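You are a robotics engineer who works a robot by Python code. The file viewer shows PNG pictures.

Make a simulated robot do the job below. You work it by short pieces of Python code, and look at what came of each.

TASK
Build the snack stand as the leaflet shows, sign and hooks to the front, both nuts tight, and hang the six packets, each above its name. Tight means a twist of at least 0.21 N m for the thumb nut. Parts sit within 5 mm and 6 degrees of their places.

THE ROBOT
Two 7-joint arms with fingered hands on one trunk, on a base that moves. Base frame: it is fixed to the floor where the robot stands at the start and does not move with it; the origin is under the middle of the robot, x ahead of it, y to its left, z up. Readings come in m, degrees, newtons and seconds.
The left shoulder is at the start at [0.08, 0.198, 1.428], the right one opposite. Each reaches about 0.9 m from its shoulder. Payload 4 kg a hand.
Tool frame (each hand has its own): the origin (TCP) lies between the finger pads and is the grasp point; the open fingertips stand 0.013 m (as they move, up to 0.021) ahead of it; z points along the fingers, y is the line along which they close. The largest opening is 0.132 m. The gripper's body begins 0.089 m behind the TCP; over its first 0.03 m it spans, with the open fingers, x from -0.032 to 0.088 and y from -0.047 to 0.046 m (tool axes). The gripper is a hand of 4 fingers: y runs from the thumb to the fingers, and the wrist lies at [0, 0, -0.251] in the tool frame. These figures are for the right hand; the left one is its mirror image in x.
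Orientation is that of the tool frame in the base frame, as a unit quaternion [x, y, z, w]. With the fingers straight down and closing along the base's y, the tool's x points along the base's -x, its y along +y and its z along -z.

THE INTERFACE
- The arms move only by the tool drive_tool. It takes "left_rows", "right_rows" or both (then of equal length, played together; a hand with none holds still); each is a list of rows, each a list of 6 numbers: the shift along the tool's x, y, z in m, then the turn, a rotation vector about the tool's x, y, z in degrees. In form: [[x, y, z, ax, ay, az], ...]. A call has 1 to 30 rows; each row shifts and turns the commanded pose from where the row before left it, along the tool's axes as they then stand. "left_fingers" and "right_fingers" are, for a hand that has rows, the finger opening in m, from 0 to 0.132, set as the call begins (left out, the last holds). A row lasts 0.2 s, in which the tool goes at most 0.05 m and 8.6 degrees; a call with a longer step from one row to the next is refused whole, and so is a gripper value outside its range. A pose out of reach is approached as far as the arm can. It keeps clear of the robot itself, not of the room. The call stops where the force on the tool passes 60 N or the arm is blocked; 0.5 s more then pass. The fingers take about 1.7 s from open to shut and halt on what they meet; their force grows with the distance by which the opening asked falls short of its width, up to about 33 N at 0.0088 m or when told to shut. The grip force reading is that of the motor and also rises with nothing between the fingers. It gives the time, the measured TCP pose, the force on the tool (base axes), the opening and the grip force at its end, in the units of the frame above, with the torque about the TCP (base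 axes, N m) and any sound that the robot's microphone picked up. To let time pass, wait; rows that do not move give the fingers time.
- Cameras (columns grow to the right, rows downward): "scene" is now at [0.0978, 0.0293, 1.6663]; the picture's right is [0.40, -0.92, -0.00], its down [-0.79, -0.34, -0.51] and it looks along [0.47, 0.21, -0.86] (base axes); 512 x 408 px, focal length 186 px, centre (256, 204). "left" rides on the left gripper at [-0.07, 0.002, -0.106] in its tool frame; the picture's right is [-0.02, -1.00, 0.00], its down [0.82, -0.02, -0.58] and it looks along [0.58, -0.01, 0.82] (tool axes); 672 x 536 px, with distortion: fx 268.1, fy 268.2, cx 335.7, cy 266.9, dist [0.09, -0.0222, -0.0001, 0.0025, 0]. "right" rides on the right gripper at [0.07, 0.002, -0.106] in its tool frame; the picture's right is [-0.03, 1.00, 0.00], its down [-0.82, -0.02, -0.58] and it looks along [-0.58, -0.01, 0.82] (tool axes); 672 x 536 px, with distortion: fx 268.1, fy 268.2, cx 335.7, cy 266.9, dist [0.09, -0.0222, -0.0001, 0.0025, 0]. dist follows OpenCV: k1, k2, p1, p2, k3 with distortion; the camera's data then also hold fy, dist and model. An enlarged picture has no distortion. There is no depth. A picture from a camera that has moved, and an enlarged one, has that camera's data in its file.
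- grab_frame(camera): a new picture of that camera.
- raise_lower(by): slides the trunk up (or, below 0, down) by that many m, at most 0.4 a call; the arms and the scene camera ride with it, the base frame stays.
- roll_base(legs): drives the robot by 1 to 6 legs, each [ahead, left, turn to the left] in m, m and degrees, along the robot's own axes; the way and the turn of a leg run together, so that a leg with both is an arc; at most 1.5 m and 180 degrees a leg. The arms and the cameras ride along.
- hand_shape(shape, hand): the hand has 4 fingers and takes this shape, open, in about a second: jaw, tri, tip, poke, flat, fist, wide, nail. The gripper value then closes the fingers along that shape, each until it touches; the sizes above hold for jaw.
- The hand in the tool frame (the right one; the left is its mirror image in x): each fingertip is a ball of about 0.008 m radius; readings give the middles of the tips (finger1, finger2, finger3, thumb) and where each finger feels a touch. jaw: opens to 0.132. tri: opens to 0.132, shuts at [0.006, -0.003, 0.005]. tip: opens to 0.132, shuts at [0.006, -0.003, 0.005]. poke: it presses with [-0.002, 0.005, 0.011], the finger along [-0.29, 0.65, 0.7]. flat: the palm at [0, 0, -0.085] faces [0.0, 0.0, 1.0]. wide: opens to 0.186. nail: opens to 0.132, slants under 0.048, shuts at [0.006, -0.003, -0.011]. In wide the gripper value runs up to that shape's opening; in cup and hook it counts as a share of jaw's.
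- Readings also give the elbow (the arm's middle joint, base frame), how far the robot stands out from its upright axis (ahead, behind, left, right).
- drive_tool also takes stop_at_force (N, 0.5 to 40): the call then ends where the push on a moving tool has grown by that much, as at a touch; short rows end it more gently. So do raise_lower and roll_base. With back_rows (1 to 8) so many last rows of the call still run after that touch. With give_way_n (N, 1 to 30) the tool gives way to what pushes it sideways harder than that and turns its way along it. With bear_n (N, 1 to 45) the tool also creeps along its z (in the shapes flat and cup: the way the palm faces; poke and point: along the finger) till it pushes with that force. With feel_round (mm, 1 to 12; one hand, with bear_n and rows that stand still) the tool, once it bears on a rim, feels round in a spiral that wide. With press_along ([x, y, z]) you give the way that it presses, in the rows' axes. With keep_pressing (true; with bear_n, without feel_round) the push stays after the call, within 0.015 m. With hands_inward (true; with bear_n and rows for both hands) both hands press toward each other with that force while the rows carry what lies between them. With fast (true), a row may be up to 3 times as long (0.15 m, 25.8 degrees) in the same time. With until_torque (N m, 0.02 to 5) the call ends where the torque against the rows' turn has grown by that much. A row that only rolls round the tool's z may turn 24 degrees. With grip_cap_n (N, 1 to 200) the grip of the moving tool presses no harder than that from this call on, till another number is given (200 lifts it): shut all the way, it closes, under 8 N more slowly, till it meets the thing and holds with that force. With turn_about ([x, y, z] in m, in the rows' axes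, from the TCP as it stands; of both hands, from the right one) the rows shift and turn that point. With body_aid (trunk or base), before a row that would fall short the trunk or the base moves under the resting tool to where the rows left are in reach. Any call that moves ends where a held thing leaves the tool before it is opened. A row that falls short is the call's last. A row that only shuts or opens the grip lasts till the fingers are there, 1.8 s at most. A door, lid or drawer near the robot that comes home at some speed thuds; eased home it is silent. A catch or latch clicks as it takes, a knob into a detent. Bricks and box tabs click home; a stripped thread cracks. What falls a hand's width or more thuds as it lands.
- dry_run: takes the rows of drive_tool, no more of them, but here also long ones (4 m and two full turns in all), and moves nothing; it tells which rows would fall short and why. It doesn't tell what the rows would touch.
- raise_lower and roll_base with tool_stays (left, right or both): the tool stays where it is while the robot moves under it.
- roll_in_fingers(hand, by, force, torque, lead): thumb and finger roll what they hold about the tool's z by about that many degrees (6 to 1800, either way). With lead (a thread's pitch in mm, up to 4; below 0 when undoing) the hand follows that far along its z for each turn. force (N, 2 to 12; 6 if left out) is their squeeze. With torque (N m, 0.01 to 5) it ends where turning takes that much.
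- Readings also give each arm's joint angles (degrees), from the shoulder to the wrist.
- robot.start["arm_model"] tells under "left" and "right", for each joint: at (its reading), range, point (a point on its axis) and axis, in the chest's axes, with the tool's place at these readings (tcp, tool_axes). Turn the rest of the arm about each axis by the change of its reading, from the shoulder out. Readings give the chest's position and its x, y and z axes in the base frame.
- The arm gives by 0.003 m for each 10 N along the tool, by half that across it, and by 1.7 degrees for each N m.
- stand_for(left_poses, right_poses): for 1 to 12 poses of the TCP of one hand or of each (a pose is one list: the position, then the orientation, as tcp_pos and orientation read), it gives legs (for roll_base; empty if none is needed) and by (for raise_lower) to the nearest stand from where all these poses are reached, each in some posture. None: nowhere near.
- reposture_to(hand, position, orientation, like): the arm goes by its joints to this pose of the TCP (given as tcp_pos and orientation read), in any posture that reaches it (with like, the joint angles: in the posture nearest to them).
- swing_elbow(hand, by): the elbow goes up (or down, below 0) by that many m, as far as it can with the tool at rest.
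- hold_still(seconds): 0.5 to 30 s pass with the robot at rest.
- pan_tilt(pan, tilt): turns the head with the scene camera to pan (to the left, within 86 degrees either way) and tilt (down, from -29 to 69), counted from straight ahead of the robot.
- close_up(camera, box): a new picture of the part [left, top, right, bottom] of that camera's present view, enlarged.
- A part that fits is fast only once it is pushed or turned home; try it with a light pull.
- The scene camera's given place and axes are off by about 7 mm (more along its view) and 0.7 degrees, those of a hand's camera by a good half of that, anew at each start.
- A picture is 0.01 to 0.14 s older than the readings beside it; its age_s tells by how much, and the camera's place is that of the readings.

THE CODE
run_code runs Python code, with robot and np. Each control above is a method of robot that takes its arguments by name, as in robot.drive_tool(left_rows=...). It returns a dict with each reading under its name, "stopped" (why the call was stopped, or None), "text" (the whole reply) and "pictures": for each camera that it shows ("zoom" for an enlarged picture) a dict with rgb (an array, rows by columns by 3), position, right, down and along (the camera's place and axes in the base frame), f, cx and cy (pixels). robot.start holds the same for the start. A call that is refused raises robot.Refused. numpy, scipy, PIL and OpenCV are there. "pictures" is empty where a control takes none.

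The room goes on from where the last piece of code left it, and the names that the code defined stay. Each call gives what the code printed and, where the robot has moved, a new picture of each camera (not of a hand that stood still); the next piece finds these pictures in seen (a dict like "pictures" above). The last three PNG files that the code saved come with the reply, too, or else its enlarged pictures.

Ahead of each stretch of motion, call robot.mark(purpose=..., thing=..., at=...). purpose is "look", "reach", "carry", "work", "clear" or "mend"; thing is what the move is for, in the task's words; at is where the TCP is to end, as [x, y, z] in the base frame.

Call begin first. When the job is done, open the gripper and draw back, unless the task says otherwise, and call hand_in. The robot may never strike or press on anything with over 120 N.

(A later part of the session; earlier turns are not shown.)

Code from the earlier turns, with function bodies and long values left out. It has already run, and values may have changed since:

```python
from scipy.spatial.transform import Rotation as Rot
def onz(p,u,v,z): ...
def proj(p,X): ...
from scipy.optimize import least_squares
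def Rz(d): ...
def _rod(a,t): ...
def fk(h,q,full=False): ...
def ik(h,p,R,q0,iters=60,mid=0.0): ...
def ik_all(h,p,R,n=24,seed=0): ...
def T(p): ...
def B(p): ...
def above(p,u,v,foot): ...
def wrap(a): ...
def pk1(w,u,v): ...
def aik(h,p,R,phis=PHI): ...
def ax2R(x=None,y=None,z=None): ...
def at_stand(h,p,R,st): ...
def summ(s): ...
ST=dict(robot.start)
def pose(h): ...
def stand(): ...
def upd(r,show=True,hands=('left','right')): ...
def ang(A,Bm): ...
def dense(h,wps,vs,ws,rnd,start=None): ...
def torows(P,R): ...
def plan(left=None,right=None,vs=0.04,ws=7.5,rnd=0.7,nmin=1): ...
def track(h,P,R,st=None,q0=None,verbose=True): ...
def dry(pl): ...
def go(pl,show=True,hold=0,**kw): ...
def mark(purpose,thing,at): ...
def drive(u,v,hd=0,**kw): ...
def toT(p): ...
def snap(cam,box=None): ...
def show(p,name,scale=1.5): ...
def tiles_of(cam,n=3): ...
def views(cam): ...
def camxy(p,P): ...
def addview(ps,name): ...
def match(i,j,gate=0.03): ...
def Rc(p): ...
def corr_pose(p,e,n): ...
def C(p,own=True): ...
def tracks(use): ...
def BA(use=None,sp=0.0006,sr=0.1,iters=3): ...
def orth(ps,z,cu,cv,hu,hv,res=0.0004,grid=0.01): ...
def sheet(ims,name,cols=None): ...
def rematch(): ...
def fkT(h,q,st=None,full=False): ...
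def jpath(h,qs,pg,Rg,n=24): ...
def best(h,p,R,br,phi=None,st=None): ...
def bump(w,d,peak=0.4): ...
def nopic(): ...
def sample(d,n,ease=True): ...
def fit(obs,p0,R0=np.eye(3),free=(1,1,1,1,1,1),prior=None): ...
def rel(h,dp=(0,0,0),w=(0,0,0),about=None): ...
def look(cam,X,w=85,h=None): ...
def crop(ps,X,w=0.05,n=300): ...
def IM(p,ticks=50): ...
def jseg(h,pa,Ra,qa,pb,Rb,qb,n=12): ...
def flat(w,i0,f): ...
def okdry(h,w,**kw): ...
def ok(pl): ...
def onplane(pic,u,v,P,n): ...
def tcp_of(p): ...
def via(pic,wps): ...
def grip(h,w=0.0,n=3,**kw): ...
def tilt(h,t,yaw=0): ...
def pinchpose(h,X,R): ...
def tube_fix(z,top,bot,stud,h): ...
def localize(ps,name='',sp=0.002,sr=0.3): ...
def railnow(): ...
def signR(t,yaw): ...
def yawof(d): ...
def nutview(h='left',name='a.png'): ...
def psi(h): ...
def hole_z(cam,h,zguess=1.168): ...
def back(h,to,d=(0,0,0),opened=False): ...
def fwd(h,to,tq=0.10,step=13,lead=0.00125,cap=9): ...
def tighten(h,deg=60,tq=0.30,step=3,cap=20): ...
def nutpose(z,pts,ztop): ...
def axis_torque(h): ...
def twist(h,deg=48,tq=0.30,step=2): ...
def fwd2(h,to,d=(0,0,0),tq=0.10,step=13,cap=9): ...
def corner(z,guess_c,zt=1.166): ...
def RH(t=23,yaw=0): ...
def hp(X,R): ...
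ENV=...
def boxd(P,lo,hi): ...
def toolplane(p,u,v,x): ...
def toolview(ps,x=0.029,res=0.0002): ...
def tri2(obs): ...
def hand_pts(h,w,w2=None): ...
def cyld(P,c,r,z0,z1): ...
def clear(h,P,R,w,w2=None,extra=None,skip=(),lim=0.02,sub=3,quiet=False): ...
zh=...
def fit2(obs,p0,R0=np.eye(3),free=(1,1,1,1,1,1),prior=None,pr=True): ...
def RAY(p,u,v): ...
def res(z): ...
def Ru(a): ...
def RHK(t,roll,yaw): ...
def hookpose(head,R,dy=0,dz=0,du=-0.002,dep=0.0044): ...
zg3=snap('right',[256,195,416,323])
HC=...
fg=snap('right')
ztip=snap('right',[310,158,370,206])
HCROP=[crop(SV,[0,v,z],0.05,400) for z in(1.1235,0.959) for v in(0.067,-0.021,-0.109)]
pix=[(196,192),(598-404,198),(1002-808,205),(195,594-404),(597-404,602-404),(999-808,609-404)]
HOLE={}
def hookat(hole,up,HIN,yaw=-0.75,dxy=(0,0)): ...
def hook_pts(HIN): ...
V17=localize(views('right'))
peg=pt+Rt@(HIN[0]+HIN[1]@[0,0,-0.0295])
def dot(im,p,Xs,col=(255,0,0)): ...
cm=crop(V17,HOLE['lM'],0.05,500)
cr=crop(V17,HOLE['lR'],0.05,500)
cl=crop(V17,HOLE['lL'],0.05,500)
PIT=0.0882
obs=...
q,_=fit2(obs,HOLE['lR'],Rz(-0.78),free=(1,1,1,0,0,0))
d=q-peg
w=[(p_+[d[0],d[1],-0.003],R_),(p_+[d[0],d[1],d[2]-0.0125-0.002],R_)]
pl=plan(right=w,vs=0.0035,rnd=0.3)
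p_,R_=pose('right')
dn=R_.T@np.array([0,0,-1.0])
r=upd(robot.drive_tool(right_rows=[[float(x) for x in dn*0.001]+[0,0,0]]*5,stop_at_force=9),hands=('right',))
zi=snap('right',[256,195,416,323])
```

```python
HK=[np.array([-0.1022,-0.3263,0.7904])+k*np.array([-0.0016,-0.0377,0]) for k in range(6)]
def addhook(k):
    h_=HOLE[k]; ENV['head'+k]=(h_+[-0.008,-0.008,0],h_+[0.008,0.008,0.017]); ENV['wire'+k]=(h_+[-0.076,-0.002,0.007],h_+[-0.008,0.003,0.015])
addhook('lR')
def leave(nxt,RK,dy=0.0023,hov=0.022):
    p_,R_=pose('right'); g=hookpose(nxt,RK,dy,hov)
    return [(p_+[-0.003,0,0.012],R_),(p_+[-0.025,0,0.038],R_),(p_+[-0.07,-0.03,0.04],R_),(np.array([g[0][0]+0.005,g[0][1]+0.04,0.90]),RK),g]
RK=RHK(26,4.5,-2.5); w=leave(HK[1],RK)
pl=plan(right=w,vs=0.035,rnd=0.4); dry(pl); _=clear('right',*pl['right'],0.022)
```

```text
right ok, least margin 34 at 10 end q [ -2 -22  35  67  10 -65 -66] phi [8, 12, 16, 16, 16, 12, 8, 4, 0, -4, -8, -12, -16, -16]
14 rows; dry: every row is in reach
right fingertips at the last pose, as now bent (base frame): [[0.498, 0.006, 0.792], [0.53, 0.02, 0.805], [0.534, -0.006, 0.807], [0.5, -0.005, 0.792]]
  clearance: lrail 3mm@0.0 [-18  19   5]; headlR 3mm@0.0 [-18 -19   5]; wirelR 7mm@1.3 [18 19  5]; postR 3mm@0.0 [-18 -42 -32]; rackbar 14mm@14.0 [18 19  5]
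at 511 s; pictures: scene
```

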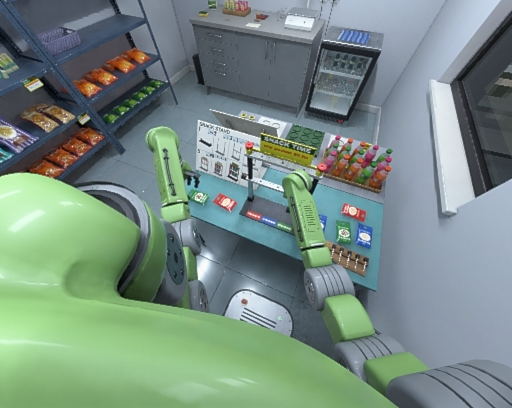

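```python
def release_hook(press=0.0):
    p_,R_=pose('right'); w=[(p_+[-0.002,0,0.010],R_),(p_+[-0.03,0,0.040],R_)]
    mark('clear','hook',w[-1][0]); pl=plan(right=w,vs=0.02,rnd=0.4); clear('right',*pl['right'],0.022,lim=0.008)
    up=[float(x) for x in R_.T@np.array([0,0,press])]+[0,0,0]
    return upd(robot.drive_tool(right_rows=[up]+torows(*pl['right']),right_fingers=0.022),hands=('right',))
def to_rack(k,RK,dy=0.0023,hov=0.022):
    p_,R_=pose('right'); g=hookpose(HK[k],RK,dy,hov); mark('reach','hook',hookpose(HK[k],RK)[0])
    w=[(p_+[-0.05,-0.035,0.0],R_),(np.array([g[0][0],g[0][1]+0.04,0.89]),RK),g]
    pl=plan(right=w,vs=0.04,rnd=0.6); c=clear('right',*pl['right'],0.022,lim=0.015)
    if ok(pl) and all(v[0]>0.005 for v in c.values()): return go(pl,hold=2)
    print('not run')
def rack_view(k):
    global VR,zh
    VR=[snap('right'),snap('right',[256,170,416,298])]; zh=VR[1]; sheet([IM(zh)],'a.png')
    X_=[HK[k]+Rz(-2.5)@np.array(HC[n]) for n in('ftR','ftL','btR','btL','fbR','fbL')]; print(np.round(proj(C(zh),np.array(X_))).astype(int).tolist())
r=release_hook(0.003); r=to_rack(1,RK); rack_view(1)
```

```text
clearance: lrail 3mm@0.0 [-18  19   5]; headlR 3mm@0.0 [-18 -19   5]; postR 3mm@0.0 [-18 -42 -32]
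t 513.4 stopped: None stand [-0.618 -0.15  -0.118  1.425]
  right [-0.0519 -0.1098  1.0077] x [-0.896 -0.015 -0.444] z [ 0.444 -0.021 -0.896] F [ 0.5 -0.4  0.1] M [ 0.02 -0.01 -0.02] w 0.0228 gf 0.0 q [ -33   -2   51   59   17 -104  -27] elb [-0.42  -0.269  1.176]
  extra {"right joints allow a turn about the tool's z of": [200.0, -140.0]}
  clearance: wirelR 11mm@1.0 [18 19  5]; rackbar 14mm@11.0 [18 19  5]
t 516.6 stopped: None stand [-0.618 -0.151 -0.118  1.424]
  right [-0.1247 -0.358   0.8023] x [-0.899  0.01  -0.437] z [ 0.434 -0.094 -0.896] F [ 0.8 -0.   0. ] M [0.   0.   0.01] w 0.0228 gf 0.1 q [ -3 -22  35  68  10 -65 -65] elb [-0.53  -0.348  1.111]
  extra {'left_mean force': [-0.14, 0.12, -0.22], 'right_mean force': [0.53, 0.05, -0.12], "right joints allow a turn about the tool's z of": [230.0, -100.0]}
[[255, 331], [375, 336], [265, 390], [376, 395], [267, 228], [382, 232]]
at 517 s; pictures: scene, right, a.png
```

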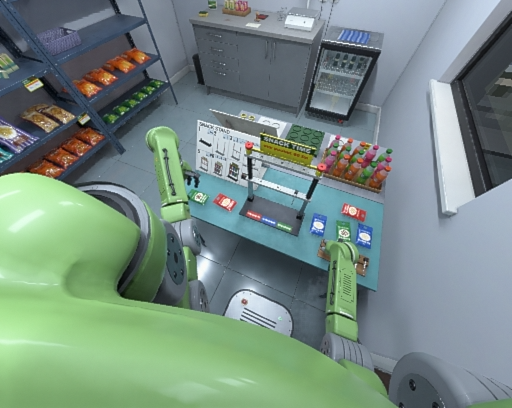

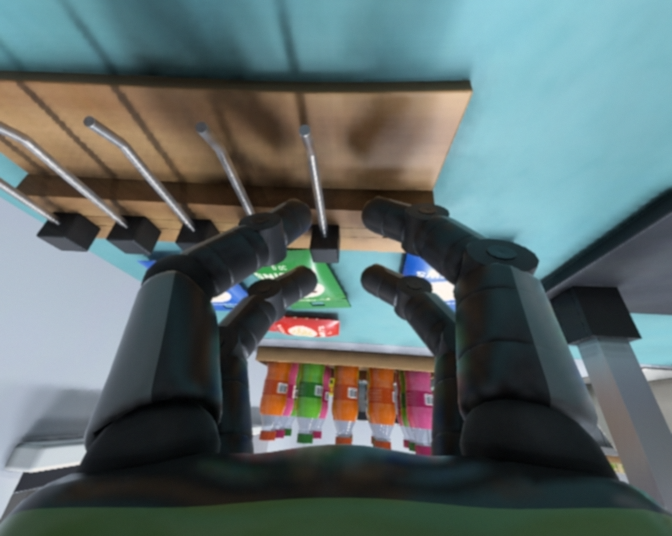

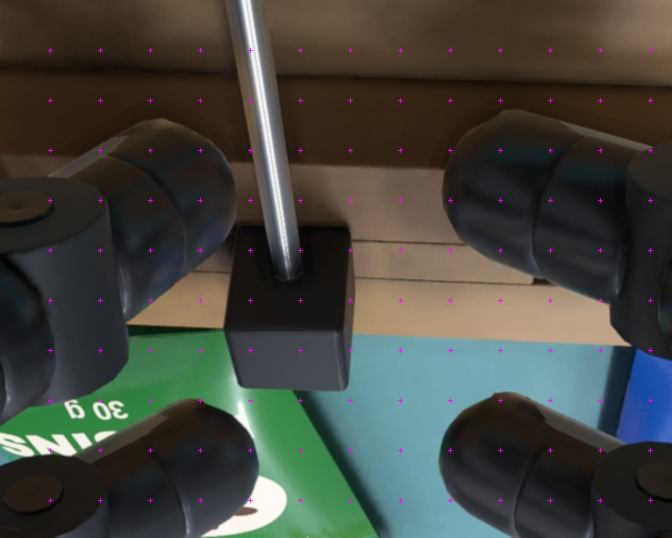

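```python
REF={'board':[-0.1724,-0.3035,0.7572],'bar':[-0.1226,-0.3058,0.7735]}
def head_fit(k,z,px,refs=()):
    names=('ftR','ftL','btR','btL','fbR','fbL'); rs=[(RAY(z,*p),Rz(-2.5)@np.array(HC[n])) for p,n in zip(px,names) if p is not None]; rr=[(RAY(p,u,v),np.array(X_)) for p,u,v,X_ in refs]
    def res(x):
        c=HK[k]+[x[3],x[4],0]; e=[np.cross(c+X_-o-x[:3],d)/0.0003 for (o,d),X_ in rs]+[np.cross(X_-o-x[:3],d)/0.0004 for (o,d),X_ in rr]
        return np.r_[np.concatenate(e),x[:3]/0.001,x[3]/0.0006,x[4]/0.003]
    s=least_squares(res,np.zeros(5),x_scale=0.01); c=HK[k]+[s.x[3],s.x[4],0]; print('head',np.round(c,4),'picture offset',np.round(s.x[:3]*1000,1),'max res',np.round(np.abs(s.fun).max(),1)); return c,c-s.x[:3]
def down_to_hook(hd,RK,z,dy=0.0025):
    w=via(z,[hookpose(hd,RK,dy,0.009),hookpose(hd,RK,dy,0)]); pl=plan(right=w,vs=0.007,rnd=0.5)
    r=go(pl,hold=1,stop_at_force=5); zg=snap('right',[256,195,416,323]); sheet([IM(zg)],'a.png'); return zg
c,hd=head_fit(1,zh,[(225,329),(343,332),(237,388),(348,390),(237,226),(349,229)],[(VR[0],472,91,REF['board'])])
zg=down_to_hook(hd,RK,zh)
```

```text
head [-0.104  -0.3655  0.7904] picture offset [-0.9  2.8  0.9] max res 2.8
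t 518.4 stopped: None stand [-0.619 -0.15  -0.113  1.424]
  right [-0.1226 -0.3657  0.7821] x [-0.897  0.    -0.442] z [ 0.441 -0.088 -0.893] F [1.2 2.  3.9] M [-0.04  0.01  0.01] w 0.0224 gf 0.1 q [ -1 -19  32  65   9 -60 -69] elb [-0.522 -0.351  1.11 ]
  extra {'right_touch': [[0.0224, 0.0182, 0.0142], None, [-0.0161, -0.0322, -0.0002], None], "right joints allow a turn about the tool's z of": [240.0, -100.0]}
at 519 s; pictures: scene, right, a.png
```

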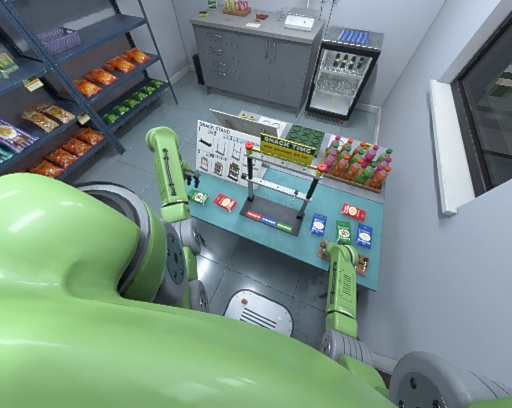

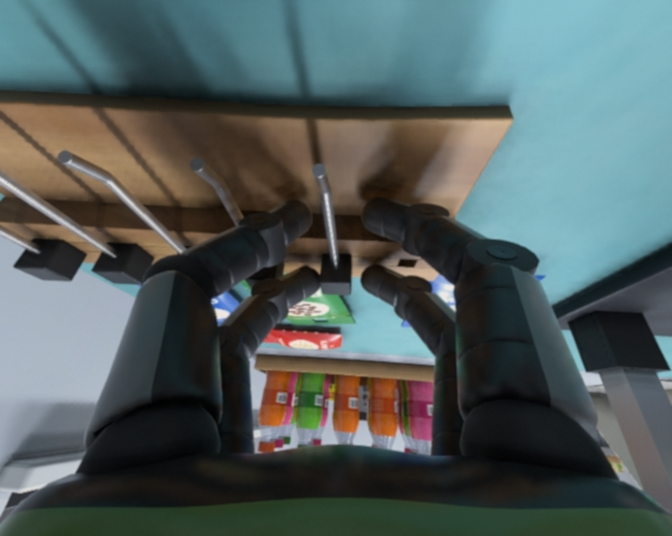

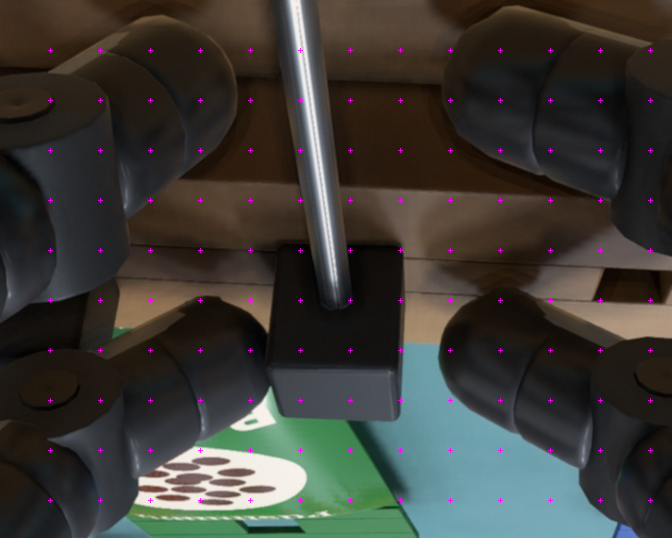

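```python
def pinch_and_lift(dy,dz=0.0005,lift=0.028,axis=None):
    R_=pose('right')[1]; d=np.array([0,dy,0])+R_.T@np.array([0,0,dz])
    r=upd(robot.drive_tool(right_rows=[[float(x) for x in d]+[0,0,0]]+[[0]*6]*5,right_fingers=0.007,grip_cap_n=20),hands=('right',))
    t=ST.get('right_touch')
    if ST['right_gripper_force']<8 or not 0.008<ST['right_grip_width']<0.015: print('grip odd, no lift'); return
    return r
def lift_hook(goal,axis,lift=0.028):
    mark('carry','hook',goal); p_,R_=pose('right'); r=go(plan(right=[(p_+np.array(axis)*lift,R_)],vs=0.009),stop_at_force=8)
    global zg,fg
    fg=snap('right'); zg=snap('right',[256,195,416,323]); zw=snap('right',[300,150,380,214]); sheet([IM(zg),IM(zw)],'a.png'); return zw
r=pinch_and_lift(-0.0014,0.0008)
if r: zw=lift_hook(hookpose(HOLE['lM']+[0,0,0.017],RH(26,-0.75))[0],Rz(-2.5)@Ru(-3)@np.array([-0.02,0,1]))
```

```text
t 520.3 stopped: None stand [-0.618 -0.151 -0.118  1.424]
  right [-0.1213 -0.3668  0.7812] x [-0.897  0.003 -0.441] z [ 0.439 -0.087 -0.894] F [ 0.9 -0.1 -0.3] M [-0.02 -0.01 -0.02] w 0.0112 gf 16.4 q [ -1 -19  32  64   9 -60 -69] elb [-0.527 -0.347  1.111]
  extra {'left_mean force': [-0.26, 0.07, 0.03], 'right_mean force': [0.16, 0.13, 1.09], 'right_touch': [None, [-0.0177, 0.0092, 0.0043], [-0.0183, -0.0066, 0.005], None], "right joints allow a turn about the tool's z of": [240.0, -100.0]}
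t 522.0 stopped: None stand [-0.618 -0.151 -0.118  1.424]
  right [-0.1214 -0.3678  0.8093] x [-0.897  0.003 -0.441] z [ 0.439 -0.087 -0.894] F [-0.7 -0.5 -0.1] M [-0.01 -0.04  0.02] w 0.0112 gf 16.0 q [ -1 -22  36  69  12 -65 -68] elb [-0.528 -0.349  1.117]
  extra {'right_touch': [None, [-0.0184, 0.0087, 0.0041], [-0.0175, -0.0071, 0.0054], None], "right joints allow a turn about the tool's z of": [240.0, -100.0]}
at 522 s; pictures: scene, right, a.png
```

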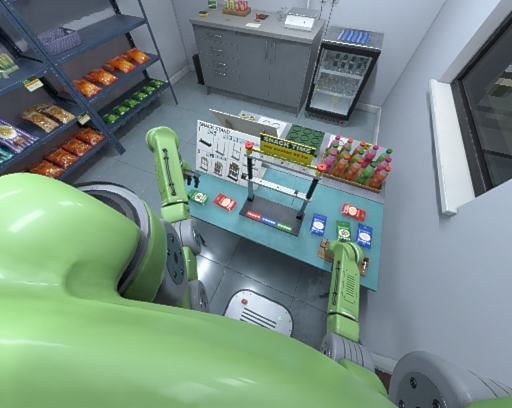

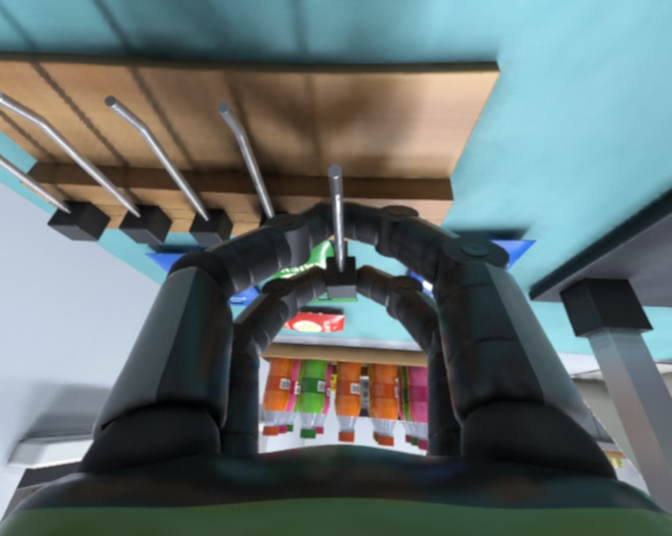

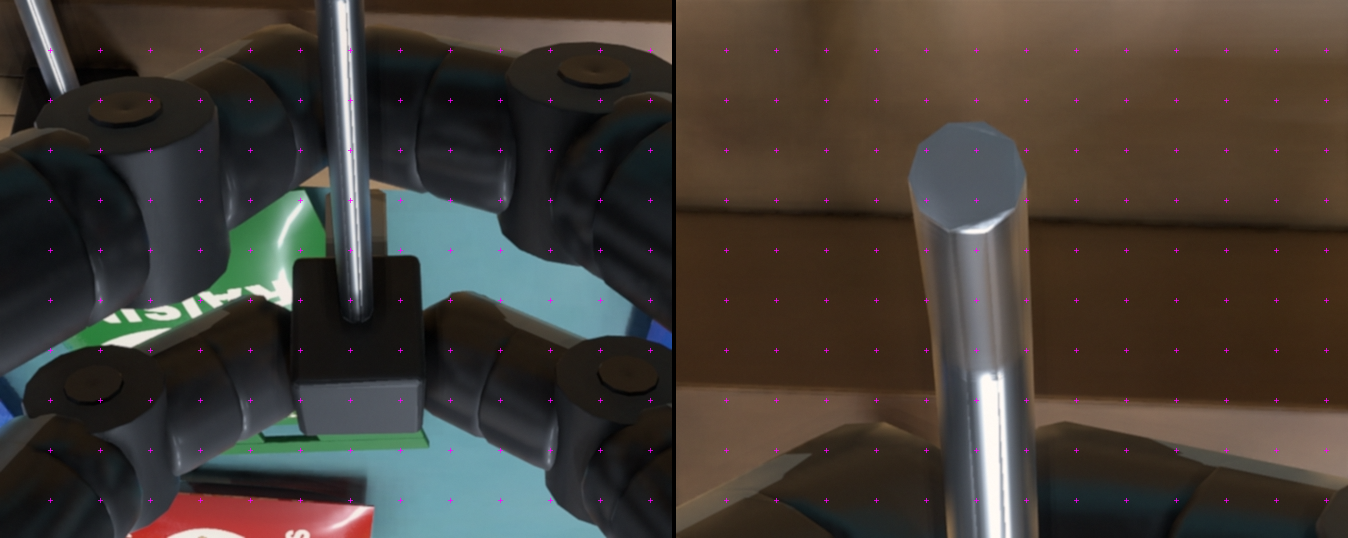

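```python
def toolray(p,u,v):
    pt,Rt=tcp_of(p); o,d=RAY(p,u,v); return Rt.T@(o-pt),Rt.T@d
def hook_in_hand(z,px,zw,tp,pr=(-0.0226,0,0.0015),sig=0.0012):
    names=('ftR','ftL','btR','btL','fbR','fbL'); rs=[toolray(z,*p)+(np.array(HC[n]),) for p,n in zip(px,names)]+[toolray(zw,*tp)+(np.array(HC['tip']),)]*2
    R0=RH(26,0).T
    def P(x): return np.array(pr)+x[:3],Rot.from_rotvec(x[3:]).as_matrix()@R0
    def res(x):
        p,R=P(x); return np.r_[np.concatenate([np.cross(p+R@X_-o,d) for o,d,X_ in rs])/0.0003,x[:3]/sig,x[3:]/0.1]
    s=least_squares(res,np.zeros(6),x_scale=0.01); p,R=P(s.x); print('in hand',np.round(p,4),'rot',np.round(np.degrees(s.x[3:]),1),'hand for upright',np.round(np.degrees(Rot.from_matrix(R.T@RH(0,0).T).as_rotvec()),1)); return p,R
print('hook1 again:',end=' '); H1=hook_in_hand(zg3,[(289,384),(413,385),(290,431),(411,431),(290,262),(413,262)],ztip,(332,267))
HIN=hook_in_hand(zg,[(295,380),(423,378),(299,434),(422,432),(294,259),(420,256)],zw,(289,175))
print('tip dist',0.0036*ztip['f']/156,0.0036*zw['f']/114)
```

```text
hook1 again: in hand [-0.023  -0.0001  0.0014] rot [-0.7  0.2  1.4] hand for upright [ -1.  -26.2   1.2]
in hand [-0.0218  0.001   0.0004] rot [-1.1 -2.4 -0.6] hand for upright [ -1.  -23.6  -0.8]
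tip dist 0.06972923076923077 0.07158947368421052
at 522 s; pictures: none, as the robot has not moved
```

```python
def carry_hook(k,HIN,up=0.021):
    g=hookat(HOLE[k],up,HIN); p_,R_=pose('right')
    w=[(np.array([-0.125,0.5*(p_[1]+min(g[0][1],-0.15)),g[0][2]-0.04]),g[1]),(np.array([-0.10,min(g[0][1]-0.03,-0.13),g[0][2]+0.03]),g[1])]
    if g[0][1]>-0.08: w.append((g[0]+[-0.04,-0.02,0.015],g[1]))
    else: w[-1]=(g[0]+[-0.05,-0.012,0.008],g[1])
    w.append(g); pl=plan(right=w,vs=0.04); c=clear('right',*pl['right'],0.0,0.011,extra=hook_pts(HIN),lim=0.015)
    if ok(pl) and all(v[0]>0.002 for v in c.values()): return go(pl,hold=2)
    print('not run')
def hover_view(k,others):
    global VH,peg,CR
    VH=localize(views('right')); nopic(); pt,Rt=tcp_of(VH[0]); peg=pt+Rt@(HIN[0]+HIN[1]@[0,0,-0.0295]); print('peg tip',peg,'hole',HOLE[k])
    CR={o:crop(VH,HOLE[o],0.05,500) for o in [k]+others}; ims=[]
    for o,cp in CR.items():
        X_=[HOLE[o]+Rz(-0.75)@np.array([a,b,0]) for a in(-0.0065,0.0065) for b in(-0.0044,0.0044)]; print(o,np.round(proj(cp,np.array(X_))).astype(int).tolist())
        ims.append(dot(IM(cp),cp,X_+([peg] if o==k else [])))
    sheet(ims,'a.png')
r=carry_hook('lM',HIN)
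if r: hover_view('lM',['lL','lR'])
```

```text
clearance: lrail 10mm@14.0 [-11   1  24]; urail 14mm@14.0 [ -27   15 -135]
t 526.2 stopped: None stand [-0.617 -0.149 -0.118  1.421]
  right [-0.0256 -0.0206  0.9898] x [-0.916  0.021 -0.4  ] z [ 0.399 -0.024 -0.917] F [-0.5  0.4  0.4] M [-0.02  0.    0.02] w 0.0112 gf 16.2 q [-39  21  39  38  14 -97 -20] elb [-0.365 -0.209  1.212]
  extra {'left_mean force': [0.13, -0.01, -0.02], 'right_mean force': [0.15, 0.26, -0.14], 'right_touch': [None, [-0.018, 0.0092, 0.0044], [-0.0179, -0.0069, 0.0053], None], "right joints allow a turn about the tool's z of": [190.0, -150.0]}
localize right 121 of 133 [-0.37  0.58  0.21 -0.08  0.04  0.11]
peg tip [-0.0052 -0.0204  0.9695] hole [-0.0017 -0.0204  0.9612]
lM [[203, 211], [294, 208], [209, 289], [294, 287]]
lL [[235, 209], [315, 212], [187, 287], [264, 288]]
lR [[183, 215], [261, 208], [239, 289], [315, 284]]
at 526 s; pictures: scene, right, z.png, a.png
```

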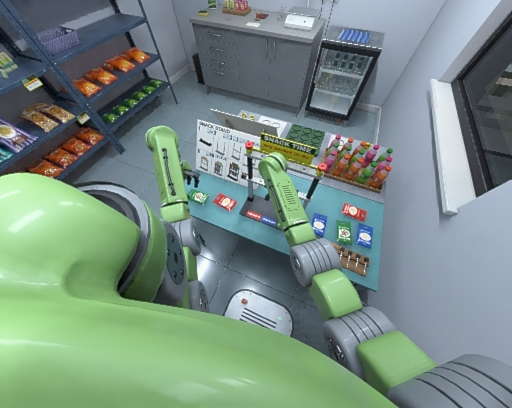

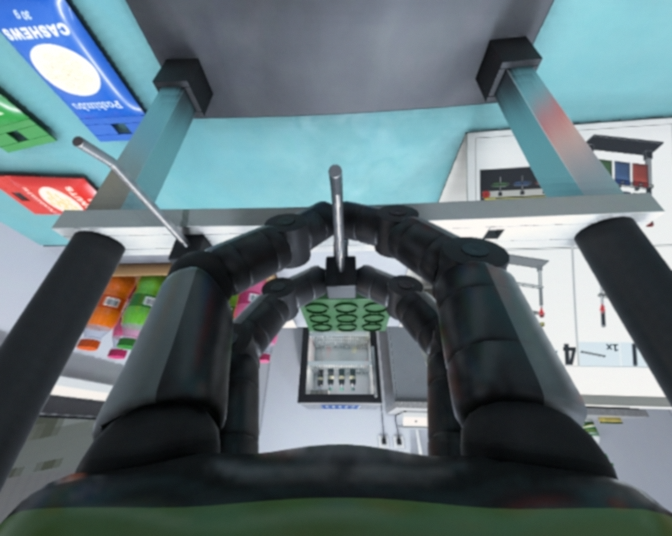

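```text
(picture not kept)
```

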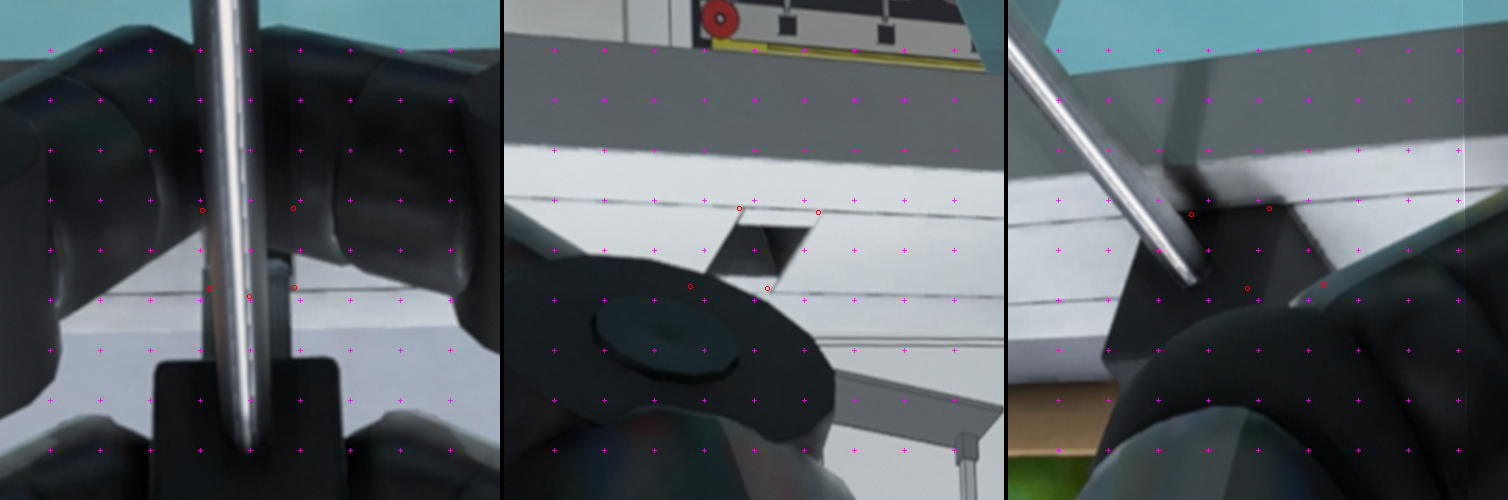

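```python
def insert(d,force=7):
    p_,R_=pose('right'); w=[(p_+[d[0],d[1],min(0,d[2]+0.005)],R_),(p_+[d[0],d[1],d[2]-0.0125-0.0035],R_)]
    pl=plan(right=w,vs=0.0035,rnd=0.3); z0=p_[2]
    r=go(pl,stop_at_force=force); print('sank',round(z0-pose('right')[0][2],4),'expected',round(0.0125-d[2],4))
    zi=snap('right',[256,195,416,323]); sheet([IM(zi)],'a.png'); return r
r=insert(HOLE['lM']-peg+[0,0.0002,0])
```

```text
t 528.4 stopped: None stand [-0.617 -0.15  -0.118  1.421]
  right [-0.0187 -0.0198  0.9679] x [-0.916  0.021 -0.4  ] z [ 0.399 -0.024 -0.917] F [ 1.4 -1.4  0.5] M [-0.   -0.06  0.01] w 0.0112 gf 16.1 q [-39  23  36  36  12 -92 -21] elb [-0.362 -0.209  1.21 ]
  extra {'right_touch': [None, [-0.0177, 0.0094, 0.0039], [-0.0175, -0.0072, 0.0049], None], "right joints allow a turn about the tool's z of": [190.0, -150.0]}
sank 0.0219 expected 0.0208
at 528 s; pictures: scene, right, a.png
```

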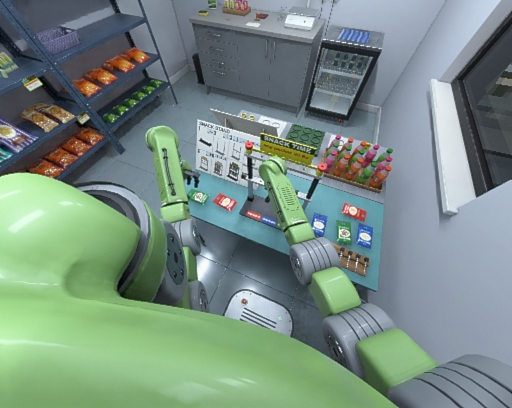

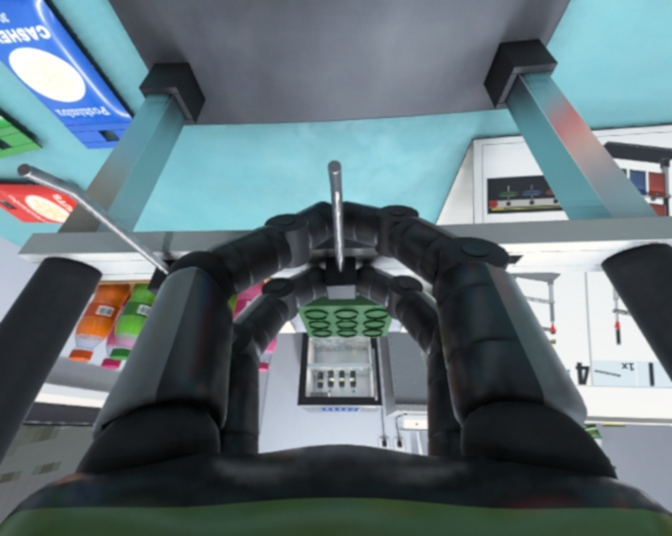

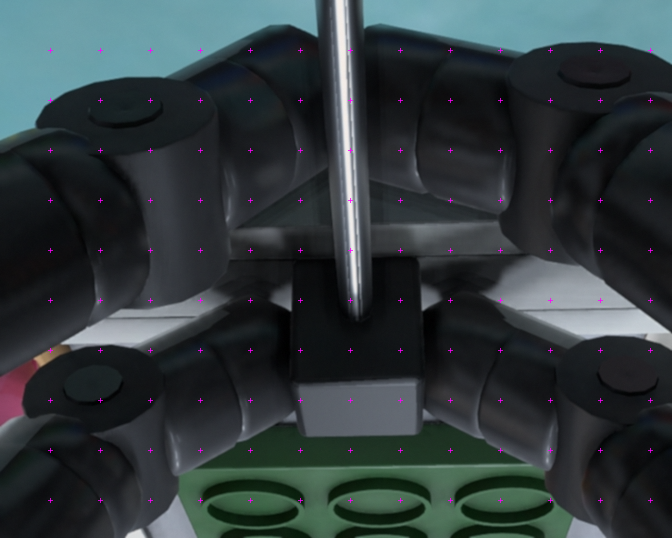

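```python
for k in('lL','uL','uR'):
    for w_ in(0.011,0.019,0.022):
        g=hookat(HOLE[k],0,H1); print(k,w_,end=''); clear('right',[g[0]],[g[1]],w_ if w_>0.012 else 0,w_,lim=0.006)
def press_home(n=3,f=6):
    mark('work','hook',pose('right')[0]); dn=pose('right')[1].T@np.array([0,0,-1.0])
    return upd(robot.drive_tool(right_rows=[[float(x) for x in dn*0.001]+[0,0,0]]*n,stop_at_force=f),hands=('right',))
r=press_home(); addhook('lM')
HK=[np.array([-0.1022,-0.3263,0.7904])+k*np.array([-0.0017,-0.0385,0]) for k in range(6)]
RK=RHK(28,4.5,-2.5)
r=release_hook(0.002)
def to_rack(k,RK,dy=0.003,hov=0.022):
    p_,R_=pose('right'); g=hookpose(HK[k],RK,dy,hov); mark('reach','hook',hookpose(HK[k],RK)[0])
    w=[(np.array([-0.10,min(p_[1]-0.04,-0.10),p_[2]+0.004]),R_)]
    if p_[1]>-0.09: w=[(p_+[-0.03,-0.04,0.006],R_),(np.array([-0.11,-0.14,p_[2]+0.002]),R_)]
    w+=[(np.array([g[0][0],g[0][1]+0.04,0.89]),RK),g]
    pl=plan(right=w,vs=0.042,rnd=0.6); c=clear('right',*pl['right'],0.022,lim=0.015)
    if ok(pl) and all(v[0]>0.005 for v in c.values()): return go(pl,hold=2)
    print('not run')
r=to_rack(2,RK)
if r: rack_view(2)
```

```text
lL 0.011  clearance: lrail 5mm@0.0 [-18  14   5]
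lL 0.019  clearance: lrail 5mm@0.0 [-18  18   5]; postL 5mm@0.0 [-18  39 -28]
lL 0.022  clearance: lrail 5mm@0.0 [-18  19   5]; postL 4mm@0.0 [-18  40 -28]
uL 0.011  clearance: urail 5mm@0.0 [-18  14   5]; nutL 3mm@0.0 [-18  36 -28]
uL 0.019  clearance: urail 5mm@0.0 [-18  18   5]; ringL 6mm@0.0 [-18  33 -13]; nutL 0mm@0.0 [-18  39 -28]
uL 0.022  clearance: urail 5mm@0.0 [-18  19   5]; ringL 4mm@0.0 [-18  34 -13]; nutL -0mm@0.0 [-18  40 -28]
uR 0.011  clearance: urail 5mm@0.0 [-18  14   5]; nutR 3mm@0.0 [-18 -36 -28]
uR 0.019  clearance: urail 5mm@0.0 [-18  18   5]; nutR 0mm@0.0 [-18 -39 -28]
uR 0.022  clearance: urail 5mm@0.0 [-18  19   5]; ringR 5mm@0.0 [-18 -34 -13]; nutR -1mm@0.0 [-18 -40 -28]
t 529.5 stopped: None stand [-0.618 -0.148 -0.113  1.422]
  right [-0.0194 -0.0219  0.9679] x [-0.916  0.023 -0.401] z [ 0.401 -0.025 -0.916] F [-0.9 -1.1  6.3] M [-0.01 -0.11 -0.01] w 0.0113 gf 16.8 q [-39  23  35  36  11 -92 -22] elb [-0.363 -0.206  1.21 ]
  extra {'right_touch': [None, [-0.0181, 0.0093, 0.0043], [-0.0184, -0.0074, 0.0057], None], "right joints allow a turn about the tool's z of": [190.0, -150.0]}
  clearance: lrail 3mm@0.0 [-18  19   5]; headlM 1mm@0.0 [-18  19   5]; wirelM 7mm@1.3 [18 19  5]
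t 531.0 stopped: None stand [-0.617 -0.15  -0.118  1.421]
  right [-0.0479 -0.0208  1.0054] x [-0.917  0.02  -0.399] z [ 0.399 -0.026 -0.917] F [ 0.3  0.  -0.3] M [-0.05 -0.01  0.01] w 0.0221 gf 0.0 q [ -40   15   46   42   16 -102  -17] elb [-0.38  -0.216  1.209]
  extra {"right joints allow a turn about the tool's z of": [190.0, -150.0]}
  clearance: wirelM 11mm@0.7 [18 19  5]; rackbar 14mm@13.0 [18 19  5]
t 534.6 stopped: None stand [-0.618 -0.15  -0.118  1.421]
  right [-0.1282 -0.398   0.8056] x [-0.883  0.008 -0.469] z [ 0.466 -0.089 -0.88 ] F [-0.4  0.1  0.5] M [ 0.    0.02 -0.04] w 0.0221 gf 0.1 q [  5 -25  38  68  13 -61 -76] elb [-0.542 -0.347  1.113]
  extra {'left_mean force': [0.02, -0.18, 0.2], 'right_mean force': [-0.19, 0.01, -0.07], "right joints allow a turn about the tool's z of": [250.0, -90.0]}
[[262, 318], [381, 323], [272, 375], [380, 379], [273, 214], [386, 218]]
at 535 s; pictures: scene, right, a.png
```

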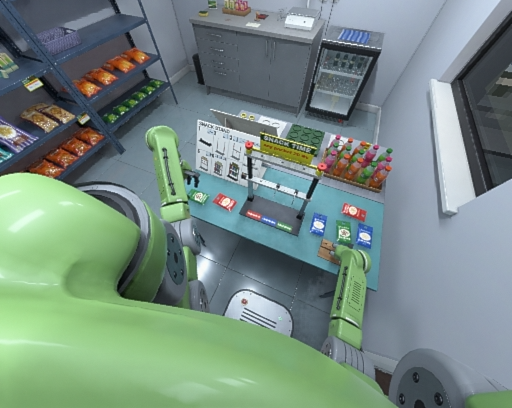

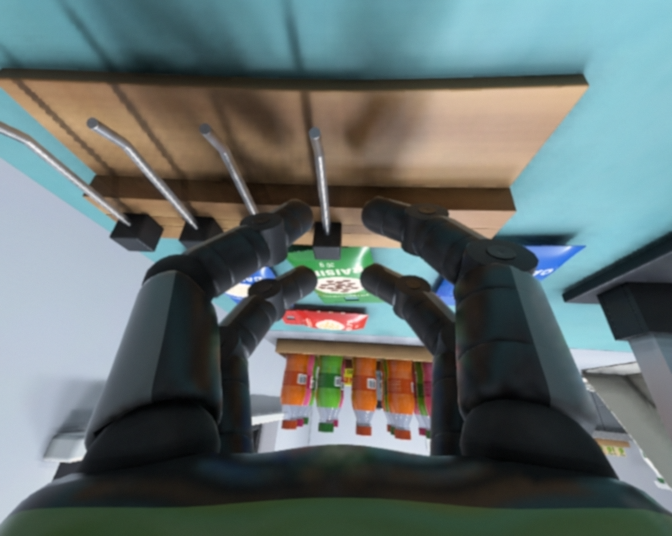

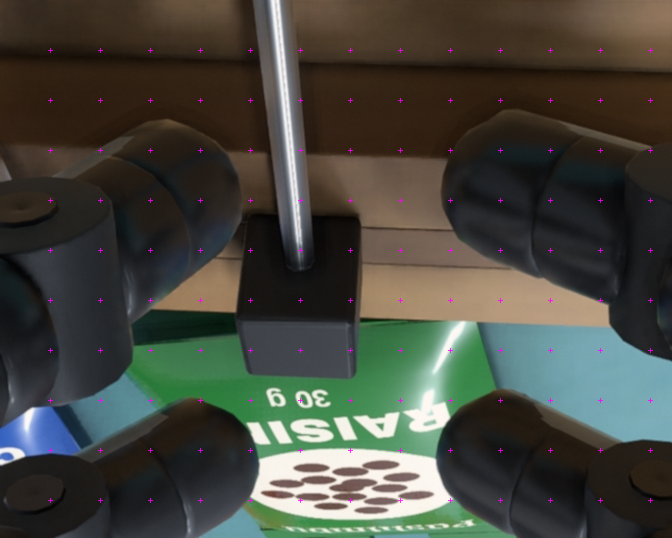

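```python
def hookpose(head,R,dy=0,dz=0,du=-0.0028,dep=0.0036):
    p,R=hp(np.array(head)+[du,0,-dep+dz],R); return (p+R[:,1]*dy,R)
c,hd=head_fit(2,zh,[(237,317),(355,320),(247,374),(356,378),(246,214),(361,218)],[(VR[0],589,85,REF['board']),(VR[0],516,210,REF['bar'])])
zg=down_to_hook(hd,RK,zh,dy=0.003)
```

```text
head [-0.1053 -0.4036  0.7904] picture offset [-0.6  3.4  0.7] max res 3.4
t 536.6 stopped: stopped in row 6 (right hand): the force on the tool changed by as much as was asked; the commanded pose now lies on the row's line, as far along as the tool got stand [-0.618 -0.149 -0.118  1.421]
  right [-0.1244 -0.4049  0.783 ] x [-0.882  0.006 -0.471] z [ 0.468 -0.091 -0.879] F [0.2 1.4 2.1] M [0.01 0.01 0.02] w 0.0214 gf 0.1 q [  6 -22  34  64  12 -56 -78] elb [-0.53  -0.347  1.11 ]
  extra {'right_touch': [[0.0227, 0.018, 0.0138], None, [-0.0157, -0.0332, 0.001], None], "right joints allow a turn about the tool's z of": [250.0, -90.0], 'stopped in row 6 (right hand)': "the force on the tool changed by as much as was asked; the commanded pose now lies on the row's line, as far along as the tool got"}
at 537 s; pictures: scene, right, a.png
```

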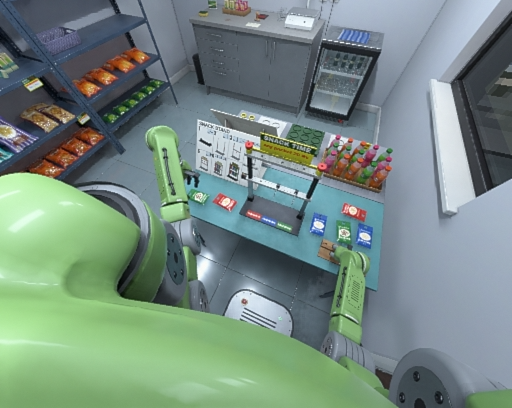

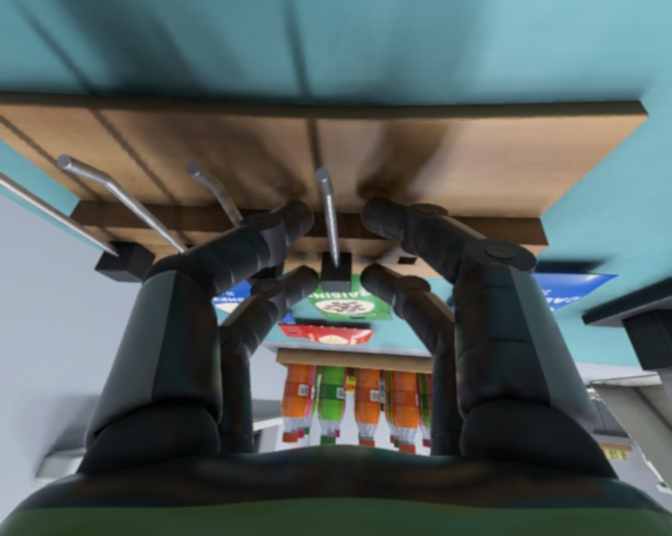

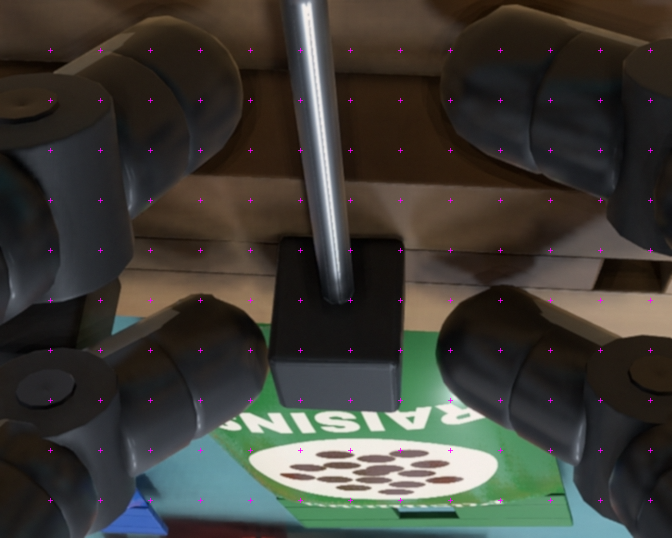

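```python
r=pinch_and_lift(-0.0015,0.0)
if r: zw=lift_hook(hookpose(HOLE['lL']+[0,0,0.017],RH(26,-0.75))[0],Rz(-2.5)@Ru(-3)@np.array([-0.02,0,1]))
```

```text
t 537.9 stopped: None stand [-0.617 -0.15  -0.118  1.421]
  right [-0.1234 -0.4071  0.7826] x [-0.883  0.006 -0.469] z [ 0.466 -0.089 -0.88 ] F [-0.   0.5  0.3] M [ 0.01 -0.02  0.02] w 0.0118 gf 18.7 q [  7 -22  34  64  12 -56 -79] elb [-0.53  -0.347  1.11 ]
  extra {'left_mean force': [0.34, -0.2, -0.01], 'right_mean force': [0.14, 0.43, 0.17], 'right_touch': [None, [-0.0177, 0.0086, 0.0051], [-0.0191, -0.0077, 0.003], None], "right joints allow a turn about the tool's z of": [250.0, -90.0]}
t 539.5 stopped: None stand [-0.618 -0.15  -0.118  1.421]
  right [-0.1252 -0.4052  0.8092] x [-0.883  0.006 -0.469] z [ 0.466 -0.089 -0.88 ] F [0.7 0.3 0.7] M [-0.01  0.01  0.01] w 0.0118 gf 18.0 q [  6 -25  38  68  14 -62 -77] elb [-0.538 -0.35   1.117]
  extra {'right_touch': [None, [-0.0175, 0.0078, 0.0055], [-0.0175, -0.0075, 0.0041], None], "right joints allow a turn about the tool's z of": [250.0, -90.0]}
at 540 s; pictures: scene, right, a.png
```

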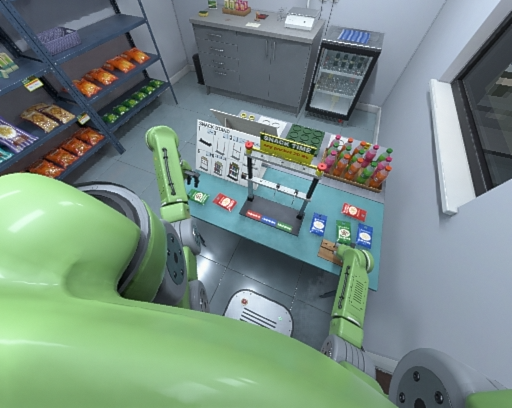

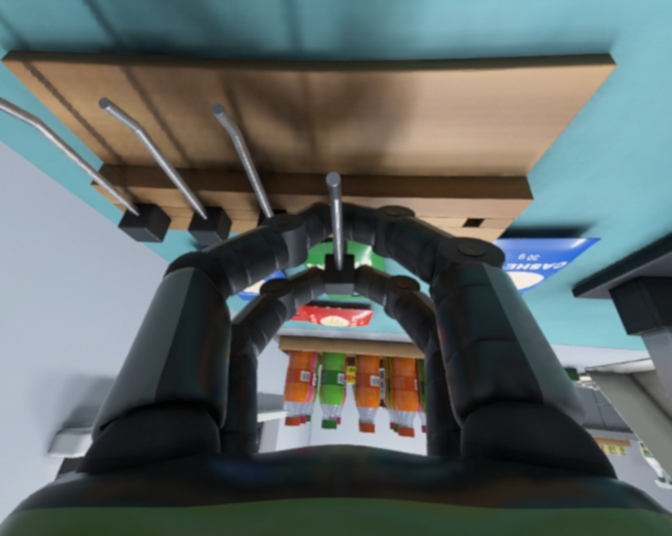

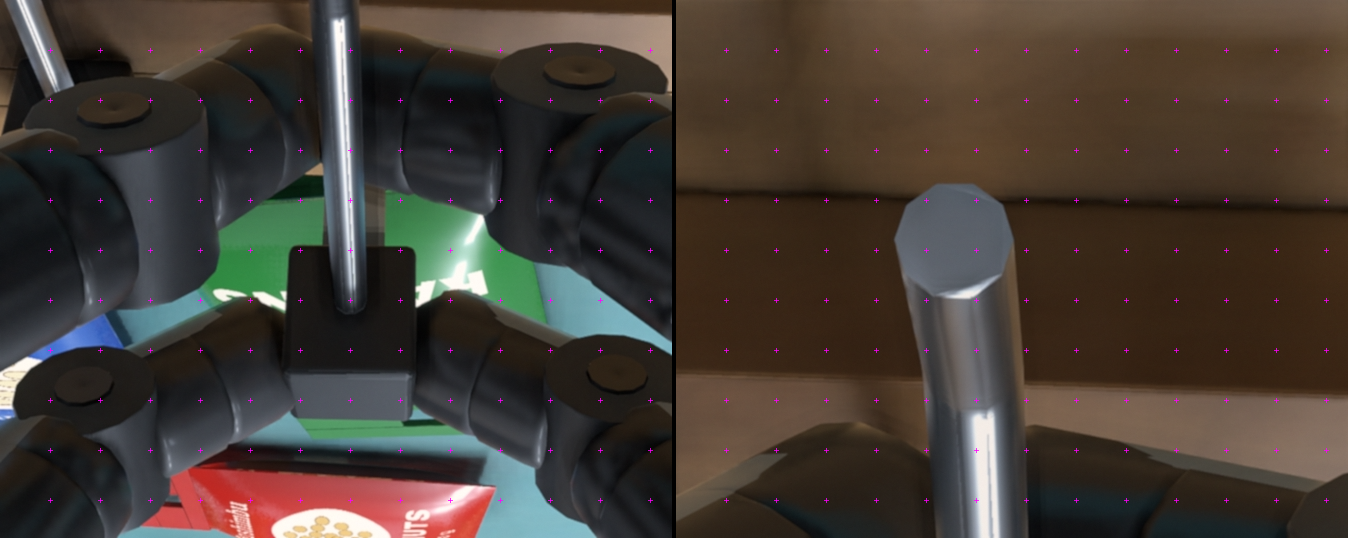

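```python
HIN=hook_in_hand(zg,[(288,374),(414,373),(294,419),(412,419),(289,247),(415,247)],zw,(278,238),pr=(-0.0212,0,0.0018))
r=carry_hook('lL',HIN)
if r: hover_view('lL',['lM'])
```

```text
in hand [-0.021   0.0001  0.0013] rot [-1.7  1.4  0.2] hand for upright [ -1.8 -27.3  -0.2]
  clearance: rackbar 14mm@0.0 [-9  1 24]; wirelM 13mm@12.3 [-9  1 24]; lrail 10mm@16.0 [-9  1 24]; postL 5mm@16.0 [-18  40 -37]
t 544.1 stopped: None stand [-0.616 -0.149 -0.118  1.421]
  right [-0.0182  0.069   0.9919] x [-0.887  0.008 -0.462] z [ 0.461 -0.034 -0.887] F [-0.1 -0.7  0. ] M [-0.01 -0.01 -0.01] w 0.0118 gf 18.0 q [-47  43  23  22   2 -84 -14] elb [-0.344 -0.145  1.263]
  extra {'left_mean force': [0.03, -0.04, -0.12], 'right_mean force': [0.02, 0.11, -0.24], 'right_touch': [None, [-0.0176, 0.0086, 0.0057], [-0.0178, -0.0079, 0.0046], None], "right joints allow a turn about the tool's z of": [180.0, -150.0]}
localize right 9 of 16 [ 1.39  1.02  0.67 -0.14  0.01  0.08]
peg tip [-0.0005  0.0678  0.9703] hole [-0.0004  0.0676  0.9612]
lL [[203, 212], [294, 211], [209, 286], [294, 286]]
lM [[182, 217], [260, 210], [241, 287], [316, 282]]
at 544 s; pictures: scene, right, z.png, a.png
```

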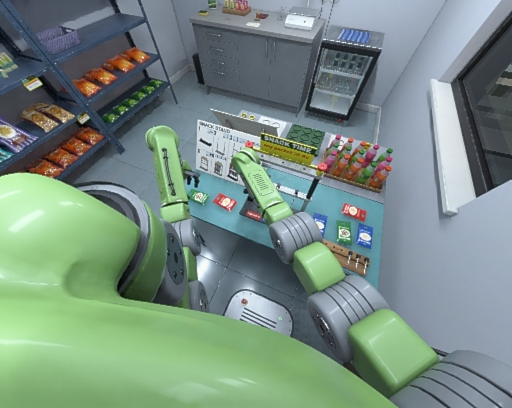

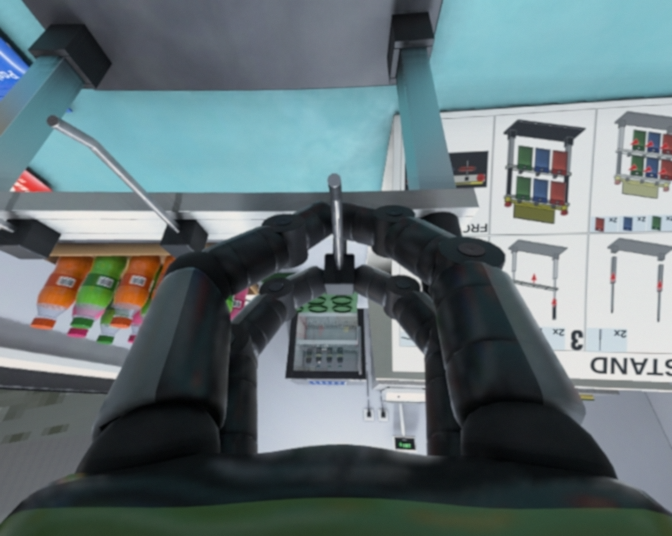

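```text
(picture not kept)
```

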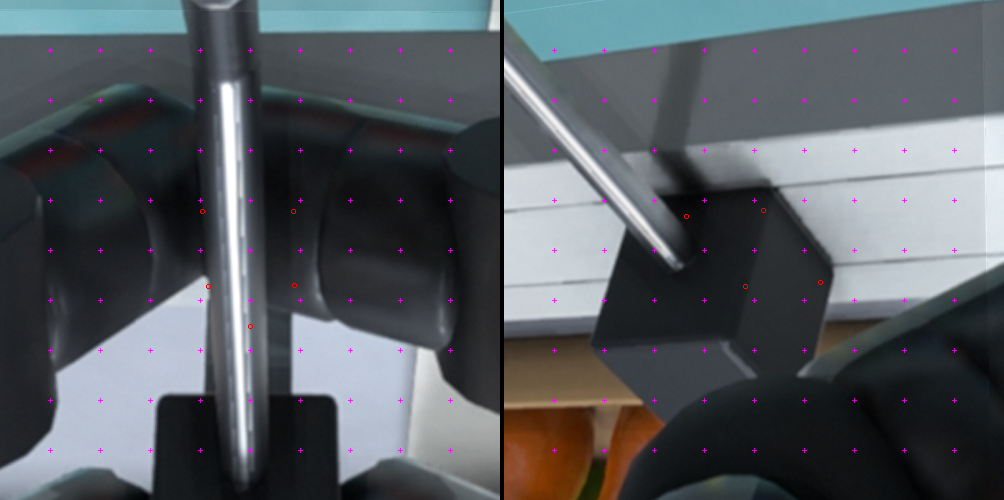

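```python
ce=crop(VH,HOLE['lL']+[0,0.073,-0.005],0.05,500); sheet([IM(ce),IM(CR['lM'])],'a.png')
# the other end, from the first hover, gives the rail's dimensions
c0=crop(V17,[-0.002,-0.183,0.955],0.05,500)
print(Rz(0.78)@(onz(c0,690-504,205,0.9614)-np.array([-0.0028,-0.1083,0.9614])), Rz(0.78)@(onz(c0,720-504,93,0.9614-0.0135)-np.array([-0.0028,-0.1083,0.9614])))
```

```text
[-0.0142 -0.0734  0.    ] [-0.014  -0.0736 -0.0135]
at 544 s; pictures: a.png
```

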